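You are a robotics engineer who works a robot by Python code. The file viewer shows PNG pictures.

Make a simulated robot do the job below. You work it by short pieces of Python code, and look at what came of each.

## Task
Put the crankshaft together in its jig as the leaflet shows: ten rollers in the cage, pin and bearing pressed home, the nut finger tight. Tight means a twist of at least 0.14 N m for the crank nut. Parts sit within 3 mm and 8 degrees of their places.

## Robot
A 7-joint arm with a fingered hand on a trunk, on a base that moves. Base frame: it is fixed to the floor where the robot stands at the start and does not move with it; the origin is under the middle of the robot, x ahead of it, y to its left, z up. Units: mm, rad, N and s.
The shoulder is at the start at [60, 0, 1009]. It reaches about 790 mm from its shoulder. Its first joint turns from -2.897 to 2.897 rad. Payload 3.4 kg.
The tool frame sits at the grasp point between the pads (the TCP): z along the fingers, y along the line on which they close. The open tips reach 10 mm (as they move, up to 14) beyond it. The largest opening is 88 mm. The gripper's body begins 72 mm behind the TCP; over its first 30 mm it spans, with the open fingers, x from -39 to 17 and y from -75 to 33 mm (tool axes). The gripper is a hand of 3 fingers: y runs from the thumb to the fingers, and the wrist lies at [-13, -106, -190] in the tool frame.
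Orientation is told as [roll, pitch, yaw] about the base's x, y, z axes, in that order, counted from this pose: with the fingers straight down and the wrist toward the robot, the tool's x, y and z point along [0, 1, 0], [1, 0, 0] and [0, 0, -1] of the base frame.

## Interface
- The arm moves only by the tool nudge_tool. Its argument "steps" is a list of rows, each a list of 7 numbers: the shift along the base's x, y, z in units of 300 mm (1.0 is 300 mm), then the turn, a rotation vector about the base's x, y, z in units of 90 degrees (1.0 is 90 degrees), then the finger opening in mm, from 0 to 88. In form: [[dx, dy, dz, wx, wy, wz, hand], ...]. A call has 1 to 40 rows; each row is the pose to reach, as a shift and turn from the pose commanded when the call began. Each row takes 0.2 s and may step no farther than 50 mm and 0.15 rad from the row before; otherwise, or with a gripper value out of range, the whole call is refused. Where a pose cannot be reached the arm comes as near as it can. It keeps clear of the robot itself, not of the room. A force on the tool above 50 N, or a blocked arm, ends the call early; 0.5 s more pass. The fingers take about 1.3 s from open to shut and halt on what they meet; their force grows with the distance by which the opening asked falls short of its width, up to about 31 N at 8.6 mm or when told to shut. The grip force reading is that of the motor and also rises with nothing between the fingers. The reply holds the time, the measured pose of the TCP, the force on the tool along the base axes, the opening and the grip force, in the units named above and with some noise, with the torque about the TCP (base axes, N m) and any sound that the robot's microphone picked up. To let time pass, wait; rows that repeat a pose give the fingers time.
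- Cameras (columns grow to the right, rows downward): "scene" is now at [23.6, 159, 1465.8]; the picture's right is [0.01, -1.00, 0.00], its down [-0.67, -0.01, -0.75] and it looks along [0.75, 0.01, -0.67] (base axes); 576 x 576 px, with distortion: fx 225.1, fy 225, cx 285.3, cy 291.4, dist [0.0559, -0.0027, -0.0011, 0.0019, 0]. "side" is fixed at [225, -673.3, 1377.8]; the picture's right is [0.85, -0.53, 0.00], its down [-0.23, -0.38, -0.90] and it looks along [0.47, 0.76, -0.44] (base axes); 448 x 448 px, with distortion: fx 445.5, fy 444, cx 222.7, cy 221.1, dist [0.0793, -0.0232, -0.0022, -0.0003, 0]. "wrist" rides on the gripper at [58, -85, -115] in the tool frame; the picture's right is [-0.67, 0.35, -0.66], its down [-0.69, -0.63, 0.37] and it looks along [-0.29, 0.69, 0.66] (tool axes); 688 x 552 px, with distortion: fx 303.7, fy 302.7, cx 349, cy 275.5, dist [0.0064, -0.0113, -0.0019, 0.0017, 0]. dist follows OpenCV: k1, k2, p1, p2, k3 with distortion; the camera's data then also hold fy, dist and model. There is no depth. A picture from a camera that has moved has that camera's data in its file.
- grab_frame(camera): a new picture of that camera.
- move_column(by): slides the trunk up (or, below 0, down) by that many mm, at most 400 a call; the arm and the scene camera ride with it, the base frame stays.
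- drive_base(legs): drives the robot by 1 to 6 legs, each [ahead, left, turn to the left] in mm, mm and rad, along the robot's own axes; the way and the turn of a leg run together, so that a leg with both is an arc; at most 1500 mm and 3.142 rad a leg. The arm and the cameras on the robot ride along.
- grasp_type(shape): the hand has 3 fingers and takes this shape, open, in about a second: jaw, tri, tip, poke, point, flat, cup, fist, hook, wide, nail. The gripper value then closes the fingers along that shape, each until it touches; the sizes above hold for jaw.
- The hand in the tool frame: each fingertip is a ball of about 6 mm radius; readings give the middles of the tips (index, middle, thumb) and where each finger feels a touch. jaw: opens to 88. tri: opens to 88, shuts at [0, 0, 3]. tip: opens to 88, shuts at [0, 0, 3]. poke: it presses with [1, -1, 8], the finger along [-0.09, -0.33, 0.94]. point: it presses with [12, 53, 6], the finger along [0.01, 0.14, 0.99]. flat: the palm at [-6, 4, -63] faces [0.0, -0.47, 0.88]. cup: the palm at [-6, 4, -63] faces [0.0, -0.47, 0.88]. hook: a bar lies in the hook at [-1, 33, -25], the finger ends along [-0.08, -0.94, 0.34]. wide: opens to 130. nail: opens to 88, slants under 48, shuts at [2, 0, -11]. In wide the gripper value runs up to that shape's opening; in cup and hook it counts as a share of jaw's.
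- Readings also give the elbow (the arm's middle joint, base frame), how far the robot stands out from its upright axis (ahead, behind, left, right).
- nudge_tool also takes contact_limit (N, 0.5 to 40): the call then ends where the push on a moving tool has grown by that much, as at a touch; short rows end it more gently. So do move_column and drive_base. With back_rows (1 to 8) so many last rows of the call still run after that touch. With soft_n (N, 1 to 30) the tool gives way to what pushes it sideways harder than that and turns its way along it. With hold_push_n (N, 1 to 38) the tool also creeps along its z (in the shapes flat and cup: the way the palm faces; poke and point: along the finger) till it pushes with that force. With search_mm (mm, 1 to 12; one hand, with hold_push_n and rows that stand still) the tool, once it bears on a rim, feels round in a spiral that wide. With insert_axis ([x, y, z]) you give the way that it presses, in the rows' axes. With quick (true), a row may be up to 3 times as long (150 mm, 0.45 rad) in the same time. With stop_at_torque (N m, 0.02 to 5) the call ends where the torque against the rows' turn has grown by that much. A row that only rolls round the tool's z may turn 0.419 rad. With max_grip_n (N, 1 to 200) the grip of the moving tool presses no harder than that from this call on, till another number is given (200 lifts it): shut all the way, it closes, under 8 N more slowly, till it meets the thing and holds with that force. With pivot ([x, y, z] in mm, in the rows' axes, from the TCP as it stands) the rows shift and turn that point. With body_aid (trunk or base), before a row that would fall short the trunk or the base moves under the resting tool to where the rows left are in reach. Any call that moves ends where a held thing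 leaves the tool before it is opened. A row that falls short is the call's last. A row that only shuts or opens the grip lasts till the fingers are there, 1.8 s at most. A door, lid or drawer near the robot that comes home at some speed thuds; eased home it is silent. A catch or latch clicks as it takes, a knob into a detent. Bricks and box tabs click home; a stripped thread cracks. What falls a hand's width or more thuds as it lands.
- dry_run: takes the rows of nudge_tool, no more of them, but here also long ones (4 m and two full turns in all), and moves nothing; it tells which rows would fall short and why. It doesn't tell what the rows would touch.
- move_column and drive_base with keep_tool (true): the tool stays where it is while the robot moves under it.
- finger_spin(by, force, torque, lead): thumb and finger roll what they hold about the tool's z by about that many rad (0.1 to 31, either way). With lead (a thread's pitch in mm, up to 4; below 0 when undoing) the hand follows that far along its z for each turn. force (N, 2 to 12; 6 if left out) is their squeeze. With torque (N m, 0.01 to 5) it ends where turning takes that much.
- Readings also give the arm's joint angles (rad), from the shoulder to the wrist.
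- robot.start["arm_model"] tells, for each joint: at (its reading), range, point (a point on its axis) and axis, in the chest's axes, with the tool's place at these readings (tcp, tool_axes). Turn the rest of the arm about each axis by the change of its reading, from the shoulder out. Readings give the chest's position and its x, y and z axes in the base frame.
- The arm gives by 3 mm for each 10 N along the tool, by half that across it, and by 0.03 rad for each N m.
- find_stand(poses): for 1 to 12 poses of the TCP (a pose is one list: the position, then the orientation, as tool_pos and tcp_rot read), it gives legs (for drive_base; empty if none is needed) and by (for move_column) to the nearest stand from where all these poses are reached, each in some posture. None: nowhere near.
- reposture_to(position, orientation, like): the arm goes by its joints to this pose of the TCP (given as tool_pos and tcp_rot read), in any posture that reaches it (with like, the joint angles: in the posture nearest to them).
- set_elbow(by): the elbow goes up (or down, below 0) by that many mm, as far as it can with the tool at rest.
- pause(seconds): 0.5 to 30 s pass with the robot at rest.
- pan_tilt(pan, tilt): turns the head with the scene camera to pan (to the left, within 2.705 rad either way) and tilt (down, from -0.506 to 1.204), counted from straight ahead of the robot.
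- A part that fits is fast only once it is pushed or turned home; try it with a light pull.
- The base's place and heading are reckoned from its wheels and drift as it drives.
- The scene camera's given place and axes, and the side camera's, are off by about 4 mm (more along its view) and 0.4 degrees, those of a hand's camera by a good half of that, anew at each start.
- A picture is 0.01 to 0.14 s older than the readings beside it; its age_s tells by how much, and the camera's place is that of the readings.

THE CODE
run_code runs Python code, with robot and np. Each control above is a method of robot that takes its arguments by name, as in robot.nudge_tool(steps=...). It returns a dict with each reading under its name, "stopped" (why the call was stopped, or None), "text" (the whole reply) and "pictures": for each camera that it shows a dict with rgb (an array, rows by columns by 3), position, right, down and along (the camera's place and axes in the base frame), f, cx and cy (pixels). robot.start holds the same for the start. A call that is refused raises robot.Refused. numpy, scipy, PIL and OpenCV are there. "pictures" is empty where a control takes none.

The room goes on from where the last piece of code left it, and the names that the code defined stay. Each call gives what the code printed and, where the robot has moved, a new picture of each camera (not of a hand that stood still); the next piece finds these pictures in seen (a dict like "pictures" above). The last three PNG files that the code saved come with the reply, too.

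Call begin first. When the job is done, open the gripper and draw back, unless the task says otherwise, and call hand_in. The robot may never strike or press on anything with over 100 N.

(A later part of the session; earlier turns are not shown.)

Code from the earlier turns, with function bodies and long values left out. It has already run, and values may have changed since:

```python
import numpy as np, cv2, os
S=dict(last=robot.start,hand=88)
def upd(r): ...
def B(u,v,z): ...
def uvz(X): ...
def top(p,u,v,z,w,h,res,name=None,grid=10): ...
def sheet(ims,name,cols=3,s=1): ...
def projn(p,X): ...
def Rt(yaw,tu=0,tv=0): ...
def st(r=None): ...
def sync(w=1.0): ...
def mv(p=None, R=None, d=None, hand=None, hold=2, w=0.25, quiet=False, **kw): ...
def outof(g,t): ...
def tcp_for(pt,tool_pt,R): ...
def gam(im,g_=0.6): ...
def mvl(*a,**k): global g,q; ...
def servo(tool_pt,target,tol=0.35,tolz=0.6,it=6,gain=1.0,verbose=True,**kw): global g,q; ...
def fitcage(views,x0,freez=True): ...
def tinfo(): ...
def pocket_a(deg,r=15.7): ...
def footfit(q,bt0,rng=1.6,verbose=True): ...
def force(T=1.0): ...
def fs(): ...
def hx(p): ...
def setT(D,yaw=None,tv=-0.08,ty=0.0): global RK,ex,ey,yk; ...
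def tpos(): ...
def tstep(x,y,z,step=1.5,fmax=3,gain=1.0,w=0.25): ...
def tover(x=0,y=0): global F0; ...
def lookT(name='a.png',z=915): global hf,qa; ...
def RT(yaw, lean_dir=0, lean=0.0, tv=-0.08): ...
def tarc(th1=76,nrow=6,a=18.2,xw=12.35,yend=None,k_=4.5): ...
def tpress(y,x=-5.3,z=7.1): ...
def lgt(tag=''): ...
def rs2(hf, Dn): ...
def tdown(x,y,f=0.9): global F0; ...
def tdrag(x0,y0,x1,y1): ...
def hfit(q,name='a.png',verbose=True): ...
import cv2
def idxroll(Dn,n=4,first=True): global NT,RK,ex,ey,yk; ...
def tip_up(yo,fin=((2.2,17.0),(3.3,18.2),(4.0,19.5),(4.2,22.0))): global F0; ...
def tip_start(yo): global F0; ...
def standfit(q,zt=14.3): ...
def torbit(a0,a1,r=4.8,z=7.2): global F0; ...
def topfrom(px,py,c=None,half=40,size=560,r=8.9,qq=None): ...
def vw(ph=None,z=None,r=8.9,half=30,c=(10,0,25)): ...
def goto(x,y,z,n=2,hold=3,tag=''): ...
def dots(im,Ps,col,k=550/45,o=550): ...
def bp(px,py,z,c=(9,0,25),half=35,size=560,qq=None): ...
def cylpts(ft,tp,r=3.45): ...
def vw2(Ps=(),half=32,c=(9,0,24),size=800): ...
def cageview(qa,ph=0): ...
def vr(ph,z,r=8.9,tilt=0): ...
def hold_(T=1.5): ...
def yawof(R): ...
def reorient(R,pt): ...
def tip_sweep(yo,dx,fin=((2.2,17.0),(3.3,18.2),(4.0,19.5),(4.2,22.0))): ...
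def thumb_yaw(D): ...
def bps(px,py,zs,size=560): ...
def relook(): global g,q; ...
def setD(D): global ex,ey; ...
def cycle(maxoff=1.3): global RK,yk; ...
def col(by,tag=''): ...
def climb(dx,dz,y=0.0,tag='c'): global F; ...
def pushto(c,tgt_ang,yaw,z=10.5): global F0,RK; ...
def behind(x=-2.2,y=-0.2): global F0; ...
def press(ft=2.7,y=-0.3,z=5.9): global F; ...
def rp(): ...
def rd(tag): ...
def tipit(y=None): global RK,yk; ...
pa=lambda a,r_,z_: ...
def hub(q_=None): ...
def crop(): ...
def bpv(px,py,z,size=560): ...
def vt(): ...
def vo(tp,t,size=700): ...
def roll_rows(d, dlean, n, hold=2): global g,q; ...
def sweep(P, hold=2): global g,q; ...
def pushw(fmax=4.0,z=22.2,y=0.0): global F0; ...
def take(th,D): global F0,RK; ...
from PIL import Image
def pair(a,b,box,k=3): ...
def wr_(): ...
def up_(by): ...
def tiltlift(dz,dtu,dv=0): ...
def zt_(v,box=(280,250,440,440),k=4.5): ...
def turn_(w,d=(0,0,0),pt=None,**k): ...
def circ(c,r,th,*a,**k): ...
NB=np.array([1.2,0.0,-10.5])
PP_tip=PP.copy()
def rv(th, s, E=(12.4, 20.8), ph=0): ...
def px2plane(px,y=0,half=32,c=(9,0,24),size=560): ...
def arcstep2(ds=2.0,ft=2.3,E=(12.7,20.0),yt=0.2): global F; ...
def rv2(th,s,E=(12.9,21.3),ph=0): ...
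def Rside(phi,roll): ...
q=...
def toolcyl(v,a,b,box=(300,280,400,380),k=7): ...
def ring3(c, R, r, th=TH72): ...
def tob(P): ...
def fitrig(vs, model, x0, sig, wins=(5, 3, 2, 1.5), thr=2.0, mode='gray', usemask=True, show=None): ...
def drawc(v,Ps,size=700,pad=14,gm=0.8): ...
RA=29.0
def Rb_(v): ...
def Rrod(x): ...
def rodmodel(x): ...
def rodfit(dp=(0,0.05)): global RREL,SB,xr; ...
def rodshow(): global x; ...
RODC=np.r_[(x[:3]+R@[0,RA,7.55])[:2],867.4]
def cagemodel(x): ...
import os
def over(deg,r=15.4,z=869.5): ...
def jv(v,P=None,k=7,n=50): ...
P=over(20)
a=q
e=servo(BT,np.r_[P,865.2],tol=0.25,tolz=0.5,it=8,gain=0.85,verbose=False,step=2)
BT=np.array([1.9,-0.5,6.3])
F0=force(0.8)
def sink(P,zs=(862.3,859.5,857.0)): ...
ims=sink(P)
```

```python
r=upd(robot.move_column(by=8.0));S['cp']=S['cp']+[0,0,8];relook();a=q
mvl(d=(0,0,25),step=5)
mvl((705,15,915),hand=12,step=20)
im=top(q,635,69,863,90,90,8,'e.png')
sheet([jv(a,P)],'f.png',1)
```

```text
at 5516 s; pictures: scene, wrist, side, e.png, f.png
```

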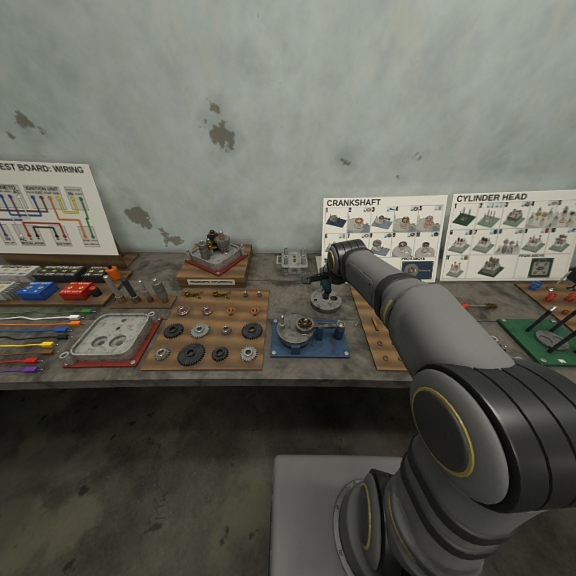

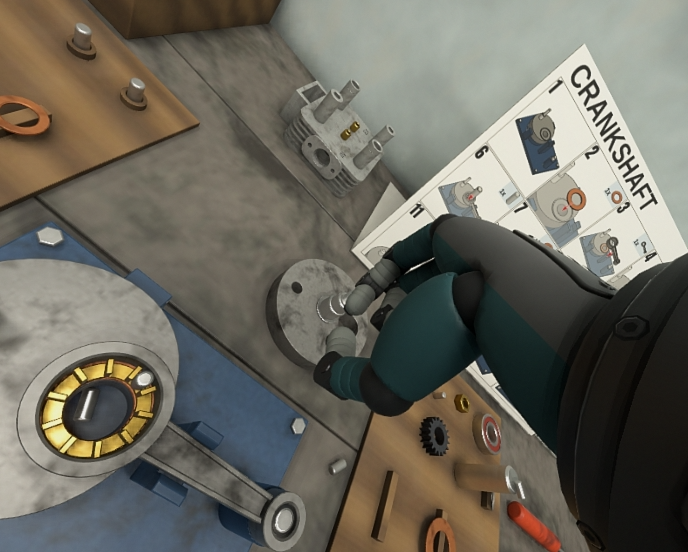

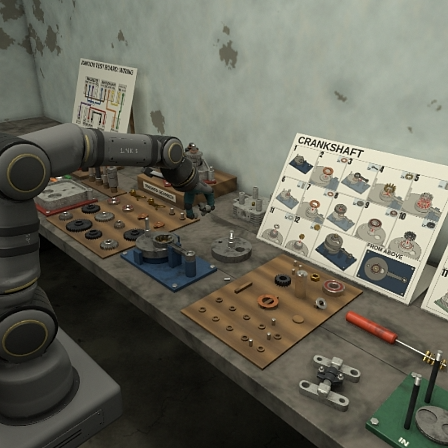

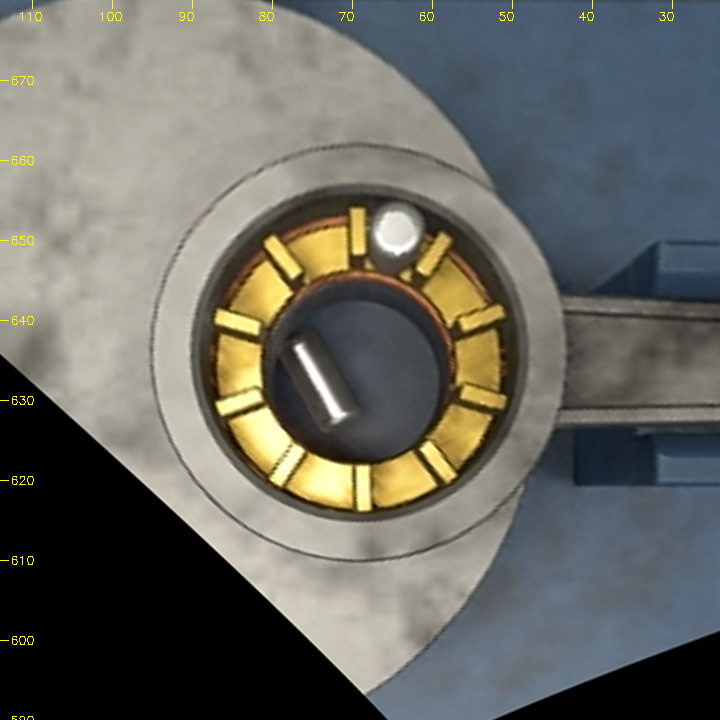

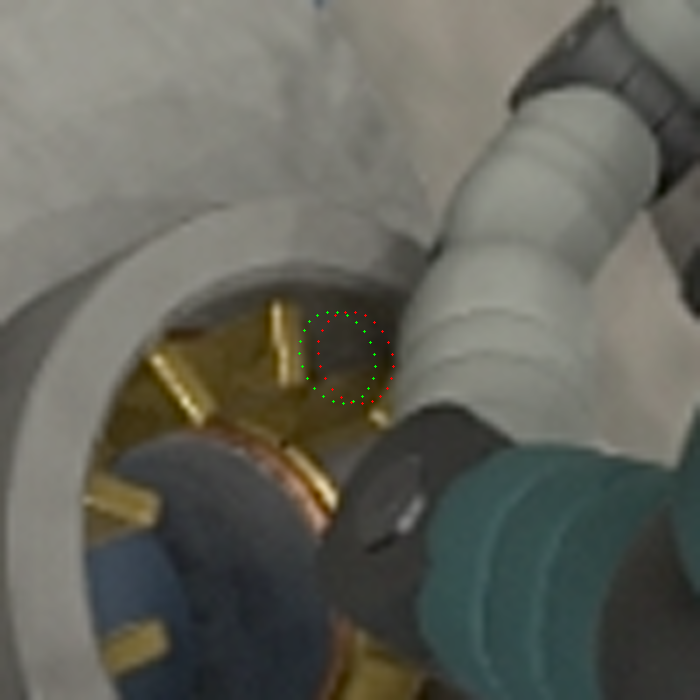

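```python
import linecache
print(mv.__code__.co_filename,sink.__code__.co_filename,take.__code__.co_filename,tiltlift.__code__.co_filename,Rside.__code__.co_filename)
ks=[k for k in linecache.cache if k.startswith(mv.__code__.co_filename[:5])];print(len(ks),ks[:3],ks[-3:])
```

```text
code23 code540 code439 code461 code507
111 ['code2', 'code20', 'code21'] ['code297', 'code298', 'code299']
at 5516 s; pictures: none, as the robot has not moved
```

```python
ks=sorted([int(k[4:]) for k in linecache.cache if k.startswith('code') and k[4:].isdigit()]);print(len(ks),ks[-5:])
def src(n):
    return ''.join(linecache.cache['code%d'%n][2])
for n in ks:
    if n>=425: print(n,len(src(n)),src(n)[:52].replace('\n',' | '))
```

```text
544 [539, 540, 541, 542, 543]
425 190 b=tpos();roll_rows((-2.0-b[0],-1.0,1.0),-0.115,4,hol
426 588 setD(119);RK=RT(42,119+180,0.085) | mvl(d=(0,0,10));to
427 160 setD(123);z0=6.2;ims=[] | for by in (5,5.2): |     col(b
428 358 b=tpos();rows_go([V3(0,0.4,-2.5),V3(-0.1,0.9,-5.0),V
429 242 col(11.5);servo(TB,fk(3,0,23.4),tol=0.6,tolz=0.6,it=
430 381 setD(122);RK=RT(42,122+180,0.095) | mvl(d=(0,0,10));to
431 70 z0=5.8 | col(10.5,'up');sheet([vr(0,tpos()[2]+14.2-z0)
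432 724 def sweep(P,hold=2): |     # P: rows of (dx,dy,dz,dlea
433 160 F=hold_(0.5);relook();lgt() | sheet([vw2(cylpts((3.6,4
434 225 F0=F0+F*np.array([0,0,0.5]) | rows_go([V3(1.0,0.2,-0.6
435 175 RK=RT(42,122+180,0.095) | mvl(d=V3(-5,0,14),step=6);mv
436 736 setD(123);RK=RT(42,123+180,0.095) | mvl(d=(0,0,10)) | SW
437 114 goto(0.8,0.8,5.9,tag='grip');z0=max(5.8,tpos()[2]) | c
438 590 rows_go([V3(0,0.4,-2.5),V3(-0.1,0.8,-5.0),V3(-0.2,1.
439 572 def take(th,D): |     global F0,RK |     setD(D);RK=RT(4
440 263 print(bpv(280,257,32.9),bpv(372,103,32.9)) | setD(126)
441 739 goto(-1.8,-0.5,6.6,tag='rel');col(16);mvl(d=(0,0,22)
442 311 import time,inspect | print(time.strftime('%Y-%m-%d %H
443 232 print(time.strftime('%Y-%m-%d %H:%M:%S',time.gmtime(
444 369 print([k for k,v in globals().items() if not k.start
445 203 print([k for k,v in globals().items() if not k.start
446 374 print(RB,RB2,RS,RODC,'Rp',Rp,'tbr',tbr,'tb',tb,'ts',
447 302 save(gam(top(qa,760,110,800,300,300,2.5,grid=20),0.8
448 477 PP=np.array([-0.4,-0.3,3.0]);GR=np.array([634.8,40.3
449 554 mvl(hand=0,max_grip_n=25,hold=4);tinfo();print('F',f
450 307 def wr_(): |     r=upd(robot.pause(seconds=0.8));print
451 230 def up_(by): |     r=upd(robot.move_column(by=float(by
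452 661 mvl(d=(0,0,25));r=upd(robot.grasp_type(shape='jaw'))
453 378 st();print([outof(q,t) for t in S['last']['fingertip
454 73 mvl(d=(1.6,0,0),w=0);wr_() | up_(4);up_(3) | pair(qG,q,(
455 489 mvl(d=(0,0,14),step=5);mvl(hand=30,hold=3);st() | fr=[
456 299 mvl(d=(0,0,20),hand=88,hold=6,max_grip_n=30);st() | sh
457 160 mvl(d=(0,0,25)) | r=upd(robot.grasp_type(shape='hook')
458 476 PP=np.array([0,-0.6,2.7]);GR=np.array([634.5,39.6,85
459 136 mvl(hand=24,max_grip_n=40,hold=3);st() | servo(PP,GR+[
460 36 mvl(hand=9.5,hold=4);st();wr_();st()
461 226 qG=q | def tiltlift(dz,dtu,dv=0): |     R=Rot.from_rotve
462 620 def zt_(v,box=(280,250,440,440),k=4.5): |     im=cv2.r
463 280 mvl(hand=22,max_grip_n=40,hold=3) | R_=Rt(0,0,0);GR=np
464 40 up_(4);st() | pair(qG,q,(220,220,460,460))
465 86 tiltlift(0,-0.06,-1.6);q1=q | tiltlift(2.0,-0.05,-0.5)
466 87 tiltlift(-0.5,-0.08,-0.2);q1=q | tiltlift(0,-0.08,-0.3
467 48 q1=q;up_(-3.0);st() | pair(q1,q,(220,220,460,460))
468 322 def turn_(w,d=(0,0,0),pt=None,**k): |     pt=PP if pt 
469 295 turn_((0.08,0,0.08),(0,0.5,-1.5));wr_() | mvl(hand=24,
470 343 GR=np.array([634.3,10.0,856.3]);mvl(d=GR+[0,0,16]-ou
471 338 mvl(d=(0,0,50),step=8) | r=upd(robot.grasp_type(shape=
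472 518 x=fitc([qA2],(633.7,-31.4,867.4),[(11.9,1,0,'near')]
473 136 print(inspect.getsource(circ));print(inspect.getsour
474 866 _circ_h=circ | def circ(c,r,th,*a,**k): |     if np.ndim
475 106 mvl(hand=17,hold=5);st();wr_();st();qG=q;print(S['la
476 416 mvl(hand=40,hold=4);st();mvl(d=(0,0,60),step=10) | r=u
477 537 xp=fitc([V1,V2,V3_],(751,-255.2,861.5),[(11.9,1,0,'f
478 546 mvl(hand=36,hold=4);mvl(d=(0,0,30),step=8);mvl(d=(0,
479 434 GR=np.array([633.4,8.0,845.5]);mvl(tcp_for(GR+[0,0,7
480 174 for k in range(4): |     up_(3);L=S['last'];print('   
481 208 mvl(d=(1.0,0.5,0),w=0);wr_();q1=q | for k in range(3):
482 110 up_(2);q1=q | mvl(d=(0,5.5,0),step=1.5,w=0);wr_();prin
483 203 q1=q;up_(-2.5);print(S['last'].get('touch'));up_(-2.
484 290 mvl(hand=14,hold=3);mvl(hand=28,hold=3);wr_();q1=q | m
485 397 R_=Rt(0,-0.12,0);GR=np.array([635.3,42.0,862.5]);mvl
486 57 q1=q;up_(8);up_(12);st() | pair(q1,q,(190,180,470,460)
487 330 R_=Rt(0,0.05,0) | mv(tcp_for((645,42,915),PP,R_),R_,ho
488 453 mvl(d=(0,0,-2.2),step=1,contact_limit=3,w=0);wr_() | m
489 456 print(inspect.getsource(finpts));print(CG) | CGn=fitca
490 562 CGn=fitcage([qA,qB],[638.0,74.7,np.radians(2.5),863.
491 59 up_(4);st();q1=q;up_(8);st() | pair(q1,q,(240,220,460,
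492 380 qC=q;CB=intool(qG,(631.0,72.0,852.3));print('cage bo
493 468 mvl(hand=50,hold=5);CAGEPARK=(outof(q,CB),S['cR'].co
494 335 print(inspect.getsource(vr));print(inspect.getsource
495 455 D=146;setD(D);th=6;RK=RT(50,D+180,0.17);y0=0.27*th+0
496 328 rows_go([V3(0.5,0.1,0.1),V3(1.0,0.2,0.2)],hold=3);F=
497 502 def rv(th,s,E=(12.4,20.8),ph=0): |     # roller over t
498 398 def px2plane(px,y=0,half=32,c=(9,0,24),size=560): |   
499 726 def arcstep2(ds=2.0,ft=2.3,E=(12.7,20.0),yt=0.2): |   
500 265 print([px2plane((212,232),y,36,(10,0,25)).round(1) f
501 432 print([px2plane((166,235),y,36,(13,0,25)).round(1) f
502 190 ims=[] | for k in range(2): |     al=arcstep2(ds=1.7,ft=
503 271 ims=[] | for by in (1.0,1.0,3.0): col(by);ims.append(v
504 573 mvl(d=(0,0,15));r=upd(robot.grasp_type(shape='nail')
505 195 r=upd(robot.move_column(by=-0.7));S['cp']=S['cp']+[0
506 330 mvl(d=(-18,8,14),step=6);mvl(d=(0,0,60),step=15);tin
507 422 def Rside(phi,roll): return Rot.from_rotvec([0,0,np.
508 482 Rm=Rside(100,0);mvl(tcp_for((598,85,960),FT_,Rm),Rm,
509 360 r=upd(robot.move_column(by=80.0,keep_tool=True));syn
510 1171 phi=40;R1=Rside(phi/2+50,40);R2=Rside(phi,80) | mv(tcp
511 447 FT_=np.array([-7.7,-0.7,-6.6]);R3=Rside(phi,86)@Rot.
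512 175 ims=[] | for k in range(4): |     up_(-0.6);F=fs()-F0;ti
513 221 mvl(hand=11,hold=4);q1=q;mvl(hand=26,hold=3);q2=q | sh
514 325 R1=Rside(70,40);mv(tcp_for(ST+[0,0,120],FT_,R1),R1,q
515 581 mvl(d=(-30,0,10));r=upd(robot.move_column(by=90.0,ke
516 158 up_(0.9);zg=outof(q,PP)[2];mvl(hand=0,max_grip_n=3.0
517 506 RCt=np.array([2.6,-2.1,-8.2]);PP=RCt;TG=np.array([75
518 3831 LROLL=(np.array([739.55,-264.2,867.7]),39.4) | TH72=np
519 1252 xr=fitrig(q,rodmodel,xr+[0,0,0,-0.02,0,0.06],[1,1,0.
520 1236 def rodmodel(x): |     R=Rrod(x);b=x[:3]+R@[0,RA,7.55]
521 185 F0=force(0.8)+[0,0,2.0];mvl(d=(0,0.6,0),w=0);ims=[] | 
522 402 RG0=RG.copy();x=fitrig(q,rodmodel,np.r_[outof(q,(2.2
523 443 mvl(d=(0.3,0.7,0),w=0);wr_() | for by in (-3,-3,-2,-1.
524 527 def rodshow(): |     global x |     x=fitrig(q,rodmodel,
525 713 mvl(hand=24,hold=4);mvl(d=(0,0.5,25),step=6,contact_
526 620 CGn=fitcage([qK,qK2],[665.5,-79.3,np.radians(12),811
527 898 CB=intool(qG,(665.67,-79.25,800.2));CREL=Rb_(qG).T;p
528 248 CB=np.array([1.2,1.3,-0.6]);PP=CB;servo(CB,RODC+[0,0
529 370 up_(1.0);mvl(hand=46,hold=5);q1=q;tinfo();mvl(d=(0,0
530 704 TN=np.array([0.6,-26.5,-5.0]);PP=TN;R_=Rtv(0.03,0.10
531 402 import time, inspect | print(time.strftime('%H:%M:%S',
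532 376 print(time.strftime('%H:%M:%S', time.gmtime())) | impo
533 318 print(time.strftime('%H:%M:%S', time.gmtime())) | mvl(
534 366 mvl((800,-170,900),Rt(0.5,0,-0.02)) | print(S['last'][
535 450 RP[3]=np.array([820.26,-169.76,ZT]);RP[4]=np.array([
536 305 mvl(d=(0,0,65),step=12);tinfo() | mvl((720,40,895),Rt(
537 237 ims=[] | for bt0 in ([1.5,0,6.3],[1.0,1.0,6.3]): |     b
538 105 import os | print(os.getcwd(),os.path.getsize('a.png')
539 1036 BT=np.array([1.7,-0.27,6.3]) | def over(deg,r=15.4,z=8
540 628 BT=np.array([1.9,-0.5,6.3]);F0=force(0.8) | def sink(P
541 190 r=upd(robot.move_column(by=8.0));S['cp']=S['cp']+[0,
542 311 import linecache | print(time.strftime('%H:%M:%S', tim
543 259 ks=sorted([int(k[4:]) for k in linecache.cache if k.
at 5516 s; pictures: none, as the robot has not moved
```

```python
def jv2(v,P=None,k=7,n=50):
    a=projn(v,B(*outof(v,BT)));x0,y0=int(a[0])-n,int(a[1])-n
    im=cv2.resize(gam(v['rgb'][y0:y0+2*n,x0:x0+2*n],0.7),None,fx=k,fy=k,interpolation=cv2.INTER_CUBIC)
    def dr(c,r,col_):
        for t in np.linspace(0,2*np.pi,24):
            p=projn(v,B(c[0]+r*np.cos(t),c[1]+r*np.sin(t),c[2]));cv2.circle(im,(int((p[0]-x0+.5)*k),int((p[1]-y0+.5)*k)),1,col_,-1)
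    dr(outof(v,BT),3.45,(255,0,0))
    if P is not None: dr(np.r_[P,863.7],3.45,(0,255,0))
    return im
qTop=q;CGx=fitcage([q],[RODC[0],RODC[1],0.0,863.7],freez=True);print(CGx,np.degrees(CGx[2]))
r=upd(robot.grasp_type(shape='tip'));S['hand']=88;sync();PP=PP_tip.copy();R_=Rt(0,0,0)
GR=np.array([634.3,8.0,845.5]);mvl(tcp_for(GR+[0,0,75],PP,R_),R_,hand=28,max_grip_n=20);mvl(d=GR+[0,0,29]-outof(q,PP),step=12)
servo(PP,GR+[0,0,28],tol=0.7,tolz=1.5,it=3,verbose=False);F0=force(1.0);print(S['last']['joint angles'])
mvl(d=GR-outof(q,PP),step=5,contact_limit=3);servo(PP,GR,tol=0.7,tolz=0.9,it=2,contact_limit=3)
mvl(hand=12,max_grip_n=10,hold=4);tinfo()
mvl(hand=5,hold=4);tinfo();wr_();qG=q
for k in range(4):
    up_(3);L=S['last'];print('   ',L['finger_gap'],L['grip_force'],L.get('touch'))
    if np.linalg.norm(fs()-F0)>8: break
pair(qG,q,(170,160,470,460),2.3)
```

```text
[634.93  68.91   0.02 863.65] 1.113055701686391
[0.213, -0.227, 0.298, 2.192, 0.01, 0.524, 0.098]
  err [-0.12 -0.18 -0.21] sig 0.06
  t 5525.7 gap 12.4 grip 0.0 tips [ 0.2 12.3  3.7] [  0.2 -13.4   2.2] touch None F [-0.04, 0.11, -0.06] 
  t 5527.9 gap 3.9 grip 1.0 tips [3.2 4.6 3.4] [ 0.5 -8.6  2.9] touch None F [-0.47, -0.03, -0.02] 
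F [-0.6 -0.3 -0.7] T [-0.02, 0.01, 0.03] p [634.32   8.28 845.65] tips [1.3, 8.7, 3.0] [0.5, -11.8, 2.8]
F [-0.8  0.1 -0.7] T [0.02, 0.02, -0.02] p [634.5    8.06 845.78] tips [1.3, 8.7, 3.0] [0.5, -11.8, 2.8]
    6.9 0.2 None
F [-0.7 -0.2 -0.9] T [0.01, -0.01, -0.01] p [634.26   8.15 848.32] tips [1.0, 8.9, 3.3] [0.5, -11.8, 2.8]
    6.9 0.1 None
F [-0.4  0.1 -0. ] T [-0.01, 0.01, -0.02] p [634.24   8.19 851.51] tips [1.0, 8.9, 3.3] [-0.2, -11.7, 3.4]
    6.9 0.1 None
F [-0.   0.1  4.7] T [0.05, -0.05, 0.01] p [634.17   8.25 856.41] tips [0.8, 9.4, 4.5] [0.6, -12.9, 3.0]
    7.6 0.0 None
at 5547 s; pictures: scene, wrist, side, a.png
```

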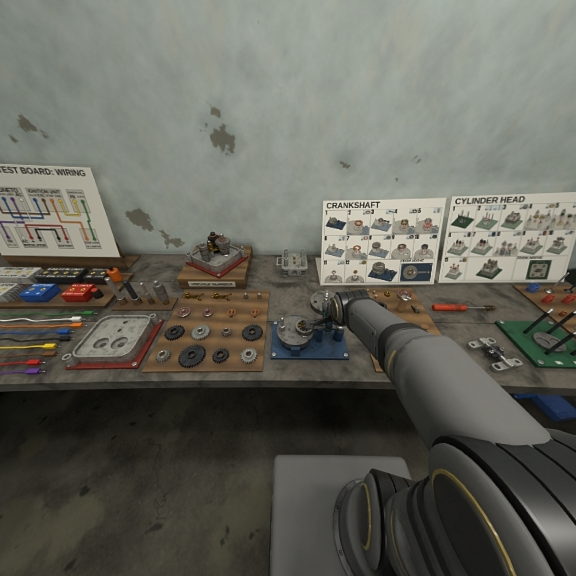

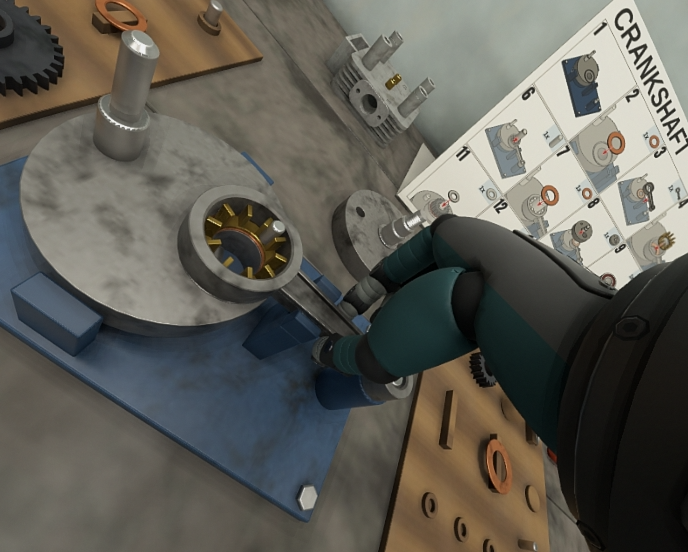

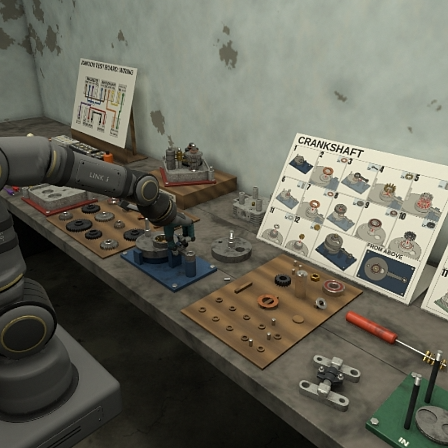

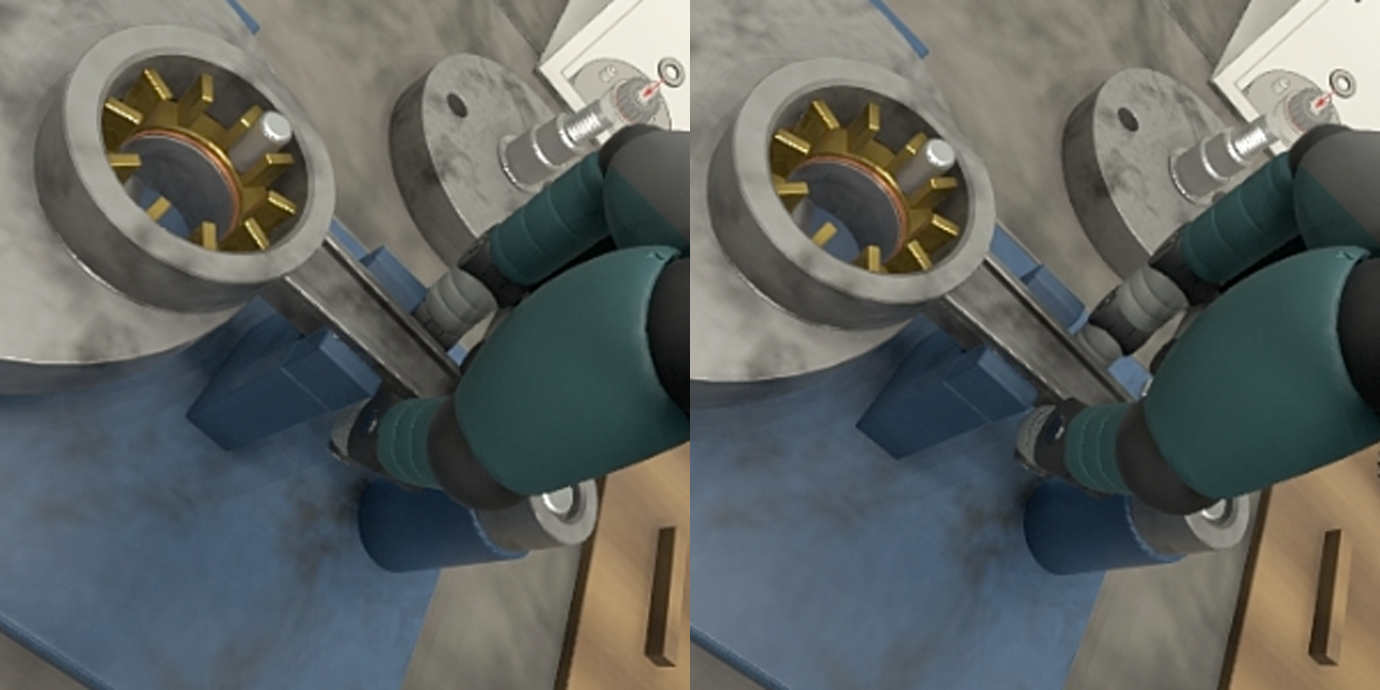

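```python
wr_();st();print(S['last']['text'])
x=fitrig([q],rodmodel,[635,39.7,859.9,0,0,-0.01,0.1],[1.5,1.5,1.5,0.03,0.02,0.03,0.1]);R=Rrod(x);print(x.round(3),fitrig.info,'big top',x[:3]+R@[0,RA,7.55],'small top',x[:3]+R@[0,RA-100,7.55])
sheet([zt_(qG,(280,270,430,420),5),zt_(q,(280,270,430,420),5)],'g.png',2)
```

```text
F [0.  0.  4.5] T [-0.05, 0.12, 0.01] p [634.1    8.22 856.2 ] tips [0.8, 9.4, 4.5] [0.5, -12.0, 2.9]
t 5547.6 gap 7.6 grip 0.1 tips [[0.8, 9.4, 4.5], [-7.2, -2.9, -38.3], [0.5, -12.0, 2.9]] touch None F [-0.22, -0.14, 4.48] T [-0.05, 0.12, 0.01] stop None
clock: 5547.6
tool_pos: [616.8, 148.4, 858.9]
tcp_rot: [0.001, 0.001, 0.224]
ft_force: [-0.1, -0.1, 1.7]
mean force: [-0.22, -0.14, 4.48]
ft_torque: [-0.05, 0.12, 0.01]
finger_gap: 7.6
grip_force: 0.1
shape: tip
fingertips: [[0.8, 9.4, 4.5], [-7.2, -2.9, -38.3], [0.5, -12.0, 2.9]]
joint angles: [0.223, -0.187, 0.316, 2.246, -0.016, 0.433, 0.124]
elbow: [239.9, 29.2, 1164.6]
trunk travel left (down, up): [-378.0, 212.0]
robot x, y, heading: [198.4, 5.4, 0.224]
stands out: [476.0, 267.0, 274.0, 268.0]
chest position: [198.3, 5.5, 905.4]
chest axes: [[0.9745, 0.2242, 0.0009], [-0.2242, 0.9745, -0.0006], [-0.001, 0.0004, 1.0]]
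head pan, tilt: [0.002, 0.73]
stops so far: 2, the hardest at 64 N
[635.27  40.17 859.41  -0.    -0.    -0.01   0.15] (83, 0.2469263062498611) big top [635.64  69.17 866.96] small top [634.35 -30.82 866.96]
at 5548 s; pictures: scene, wrist, side, g.png
```

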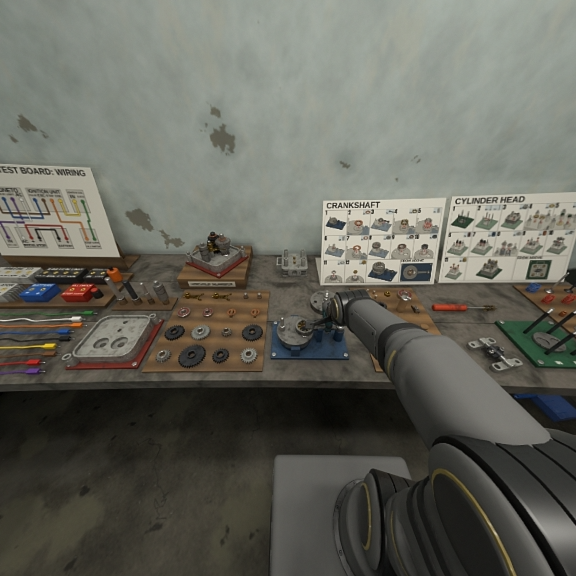

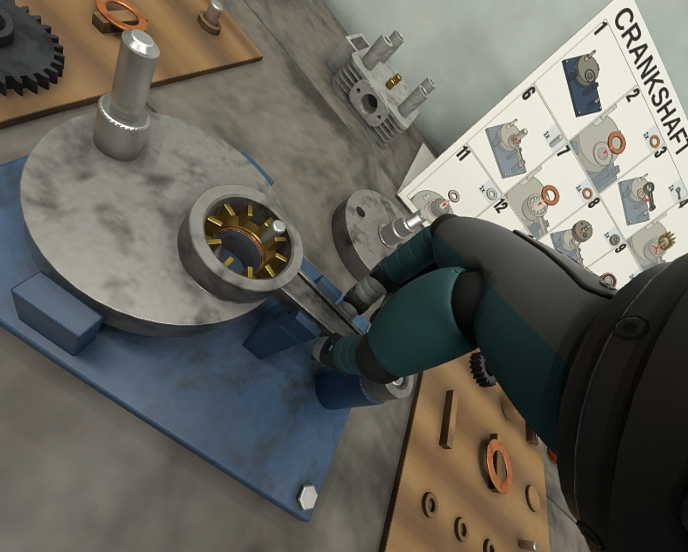

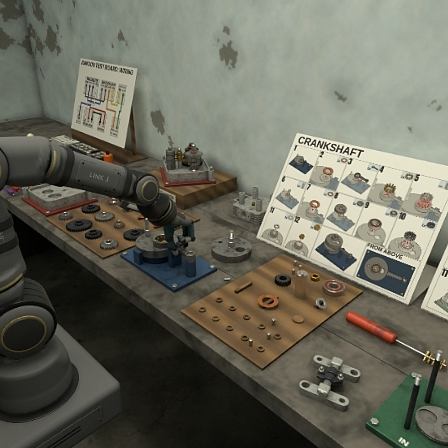

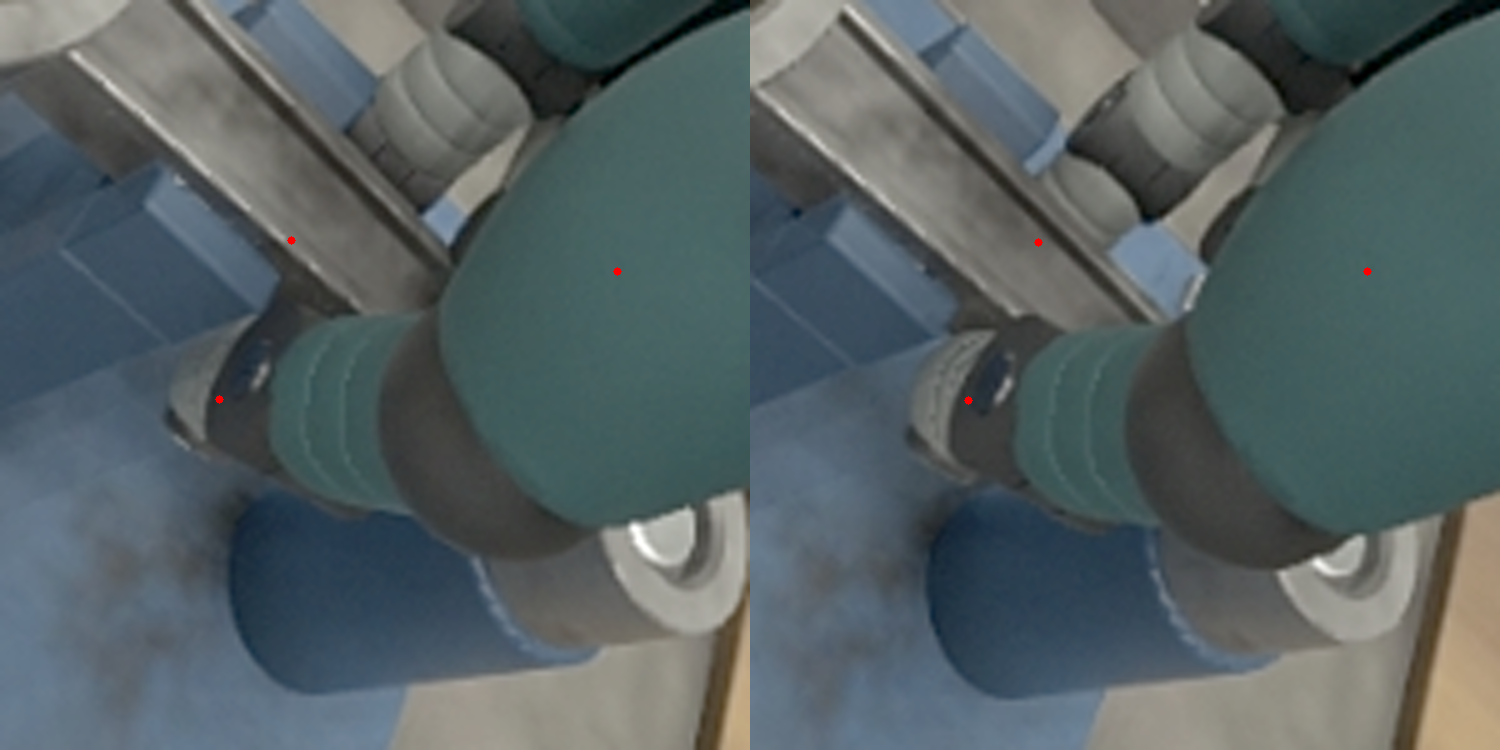

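```python
mvl(hand=28,hold=3,max_grip_n=20);tinfo();mvl(d=(0,0,45),step=8,contact_limit=6)
r=upd(robot.move_column(by=-90.0,keep_tool=True));sync();print(r['joint angles'])
r=upd(robot.grasp_type(shape='nail'));S['hand']=88;sync();PP=NB.copy();R_=Rt(0,0,0)
GR=np.array([634.6,6.5,846.0]);mvl(tcp_for(GR+[0,0,45],PP,R_),R_,hand=24,max_grip_n=20);mvl(d=GR+[0,0,29]-outof(q,PP),step=12)
servo(PP,GR+[0,0,28],tol=0.7,tolz=1.5,it=3,verbose=False);F0=force(1.0);print(S['last']['joint angles'])
mvl(d=GR-outof(q,PP),step=5,contact_limit=3);servo(PP,GR,tol=0.7,tolz=0.9,it=2,contact_limit=3);q1=q
mvl(hand=1.5,max_grip_n=15,hold=5);tinfo();wr_();qG=q;print(S['last']['joint angles'])
sheet([zt_(q1,(270,260,430,440),4.5),zt_(q,(270,260,430,440),4.5)],'h.png',2)
```

```text
t 5549.2 gap 24.2 grip 0.0 tips [ 0.3 19.5  4.2] [  0.3 -19.1   3.4] touch None F [0.02, -0.15, 0.72] 
[0.209, -0.278, 0.265, 1.887, 0.038, 0.88, 0.059]
[0.204, -0.279, 0.262, 2.014, 0.042, 0.756, 0.056]
at [633.81   3.26 842.72] cmd [634.41   2.93 842.75] t 5559.9 gap 24.7 grip 0.1 tips [[1.5, 18.2, -10.7], [-7.3, -3.7, -40.0], [0.9, -19.4, -12.2]] touch None F [0.6, -0.2, 1.6] T [-0.03, -0.01, -0.03] stop stopped in row 7: the force on the tool changed by as much as was asked; the commanded pose now lies on the row's line, as far along as the tool got
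  err [-0.62  2.19 -7.54] sig 0.06
at [636.22   4.73 842.85] cmd [636.5    3.75 843.27] t 5561.0 gap 24.7 grip 0.0 tips [[1.5, 18.2, -10.7], [-7.3, -3.7, -40.0], [0.9, -19.4, -12.2]] touch [None, [-8.3, 3.3, -21.4], None] F [-0.1, 0.8, 0.5] T [-0.01, 0.05, 0.01] stop stopped in row 2: the force on the tool changed by as much as was asked; the commanded pose now lies on the row's line, as far along as the tool got
STOP
  t 5563.9 gap 0.0 grip 15.3 tips [  3.9  -0.4 -12.5] [  1.6  -5.1 -12. ] touch [None, [-8.2, 5.7, -24.4], None] F [-0.63, -0.06, 1.43] 
F [-1.6 -0.5  0.2] T [-0.03, -0.07, 0.0] p [635.43   5.   853.47] tips [3.9, -0.4, -12.5] [0.6, -4.4, -11.8]
[0.202, -0.265, 0.26, 2.073, 0.037, 0.681, 0.054]
at 5565 s; pictures: scene, wrist, side, h.png
```

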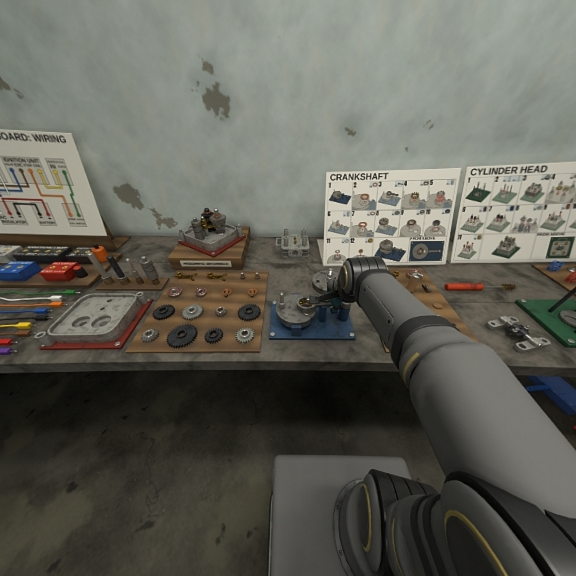

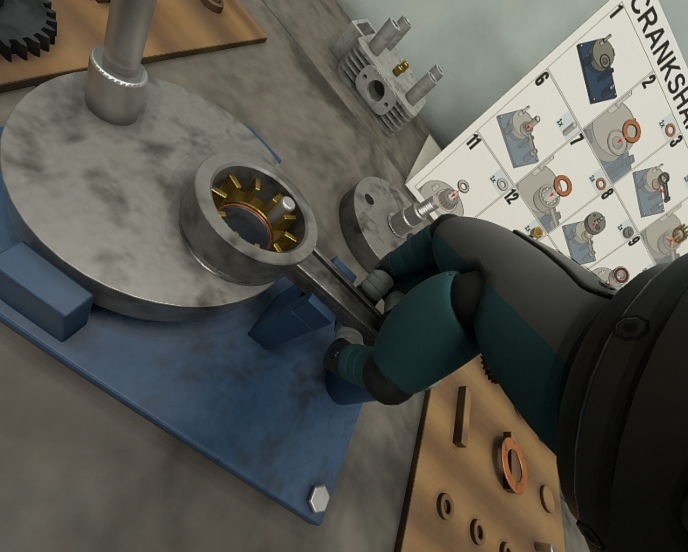

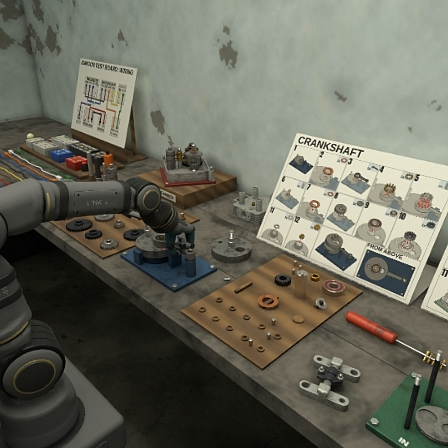

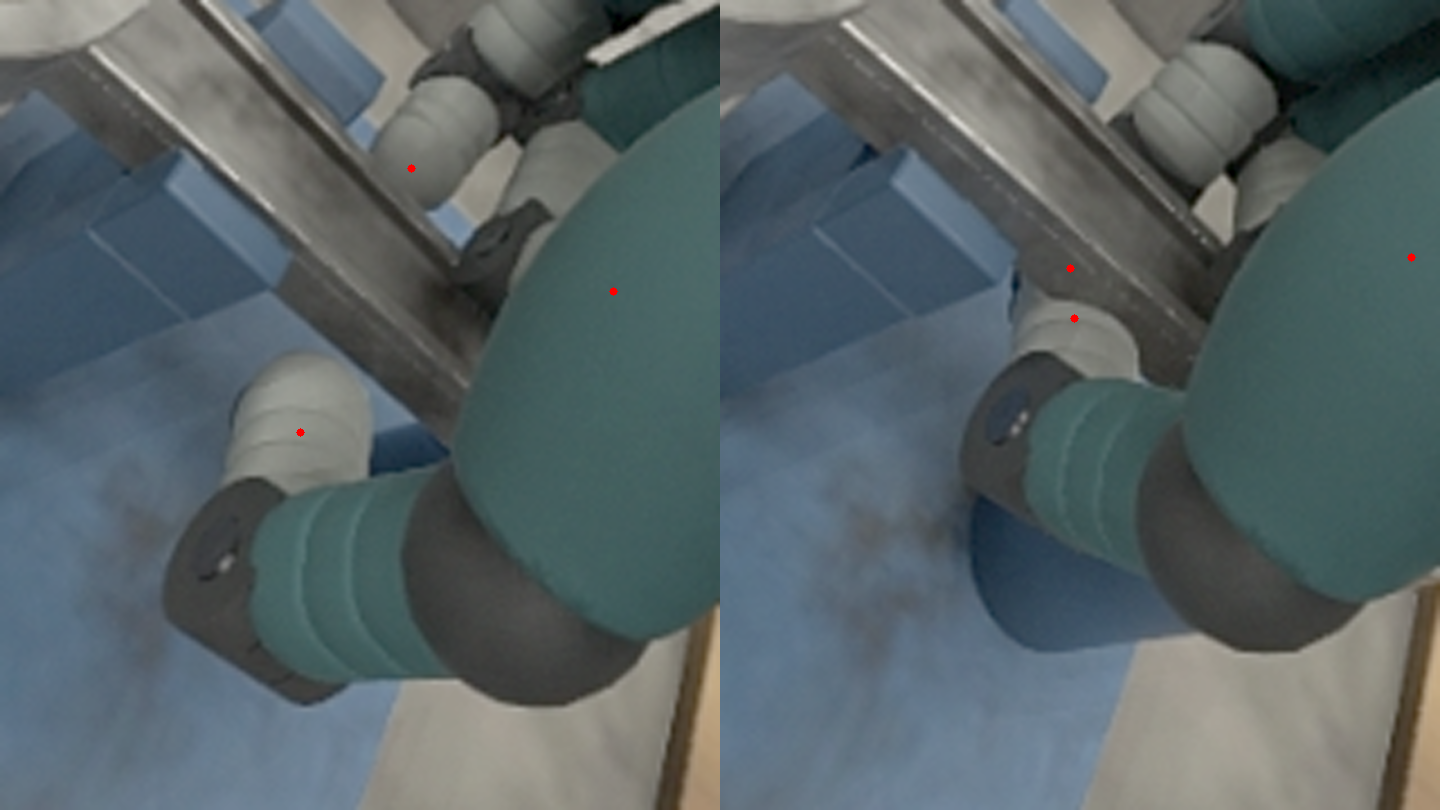

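```python
xr=np.array([635.2,40.1,862.5,0,0,-0.01,0.1])
def rodpose(dz=0,tilts=(0,-0.05,-0.1,0.05)):
    global xr
    best=None
    for t_ in tilts:
        x0=xr.copy();x0[2]+=dz;x0[3]+=t_
        x=fitrig([q],rodmodel,x0,[1.5,1.5,2.5,0.05,0.03,0.03,0.1],wins=(5,3,2,1.5));n,m=fitrig.info
        if best is None or n/(0.3+m)>best[0]: best=(n/(0.3+m),x,fitrig.info)
    xr=best[1];R=Rrod(xr);print('rod',xr.round(3),best[2],'big bottom',(xr[:3]+R@[0,RA,-7.55]).round(1),'small bottom',(xr[:3]+R@[0,RA-100,-7.55]).round(1))
    return drawc(q,[m[0] for m in rodmodel(xr)])
ims=[rodpose()]
for k in range(2):
    up_(3);tinfo();ims.append(rodpose(2))
    if np.linalg.norm(fs()-F0)>8: break
sheet(ims,'i.png',3)
```

```text
rod [636.67  40.17 860.57  -0.03   0.07  -0.01   0.6 ] (86, 0.14440887275346553) big bottom [636.5  69.  852.3] small bottom [635.1 -31.  855. ]
F [-1.1 -0.4 -1.1] T [-0.01, -0.05, 0.04] p [635.7    5.43 855.88] tips [3.9, -0.4, -12.5] [0.6, -4.4, -11.8]
  t 5566.2 gap 0.0 grip 15.1 tips [  3.9  -0.4 -12.5] [  0.6  -4.4 -11.8] touch [None, [-7.8, 6.0, -25.2], None] F [-1.17, -0.17, -0.94] 
rod [636.58  40.31 862.27  -0.05   0.11  -0.01   0.59] (83, 0.15277394267534827) big bottom [636.1  68.9 853.4] small bottom [635.  -31.  858.3]
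F [ 0.6  0.4 -1.5] T [-0.08, -0.05, 0.01] p [635.44   5.07 859.07] tips [3.9, -0.4, -12.5] [0.6, -4.4, -11.8]
  t 5567.7 gap 0.0 grip 14.5 tips [  3.9  -0.4 -12.5] [  0.6  -4.4 -11.8] touch [None, [-9.0, 6.7, -24.8], None] F [0.54, 0.6, -1.32] 
rod [637.17  40.09 863.68  -0.08   0.14  -0.02   0.62] (82, 0.14412406640332007) big bottom [636.6  68.4 853.9] small bottom [635.  -31.3 861.8]
at 5568 s; pictures: scene, wrist, side
```

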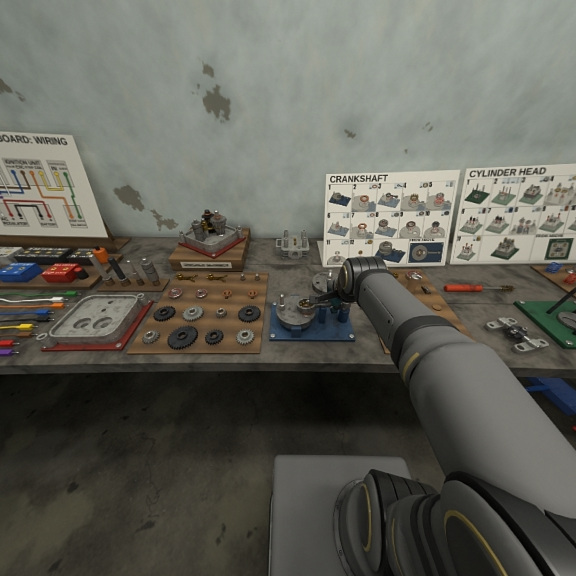

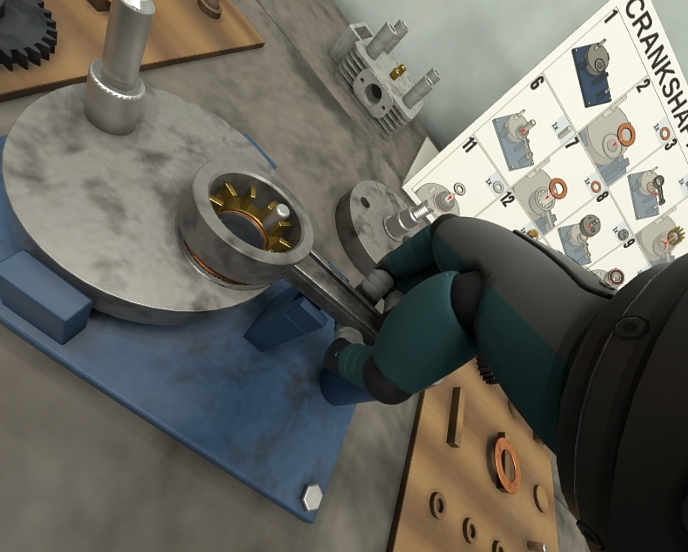

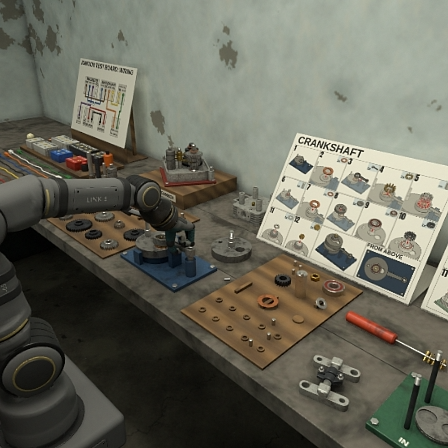

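```python
SP=np.array([2.0,-1.5,-20.0])
ims=[]
turn_((0.06,-0.12,0.012),(-0.5,0.3,0),pt=SP,astep=0.03);tinfo();xr[3]+=0.04;xr[4]-=0.1;ims.append(rodpose(1,(0,0.03,-0.03)))
up_(2.5);tinfo();ims.append(rodpose(2,(0,0.03,-0.03)))
sheet(ims,'i.png',2)
```

```text
t 5569.2 gap 0.0 grip 15.0 tips [  3.9  -0.4 -12.5] [  0.6  -4.4 -11.8] touch [None, [-9.6, 6.1, -24.7], None] F [0.6, -0.16, -2.31] 
rod [636.48  40.16 865.51  -0.03   0.06  -0.02   0.6 ] (87, 0.19244756308288172) big bottom [636.5  68.9 857. ] small bottom [635.  -31.  860.4]
F [ 0.6 -0.3 -2.5] T [-0.04, -0.06, 0.0] p [635.77   5.94 861.48] tips [3.9, -0.4, -12.5] [0.6, -4.4, -11.8]
  t 5570.6 gap 0.0 grip 14.5 tips [  3.9  -0.4 -12.5] [  0.6  -4.4 -11.8] touch [None, [-9.2, 5.7, -24.7], None] F [0.5, -0.04, -2.41] 
rod [635.96  40.49 868.06  -0.03   0.05  -0.01   0.6 ] (85, 0.13269186921516568) big bottom [635.8  69.3 859.8] small bottom [634.9 -30.7 862.4]
at 5571 s; pictures: scene, wrist, side, i.png
```

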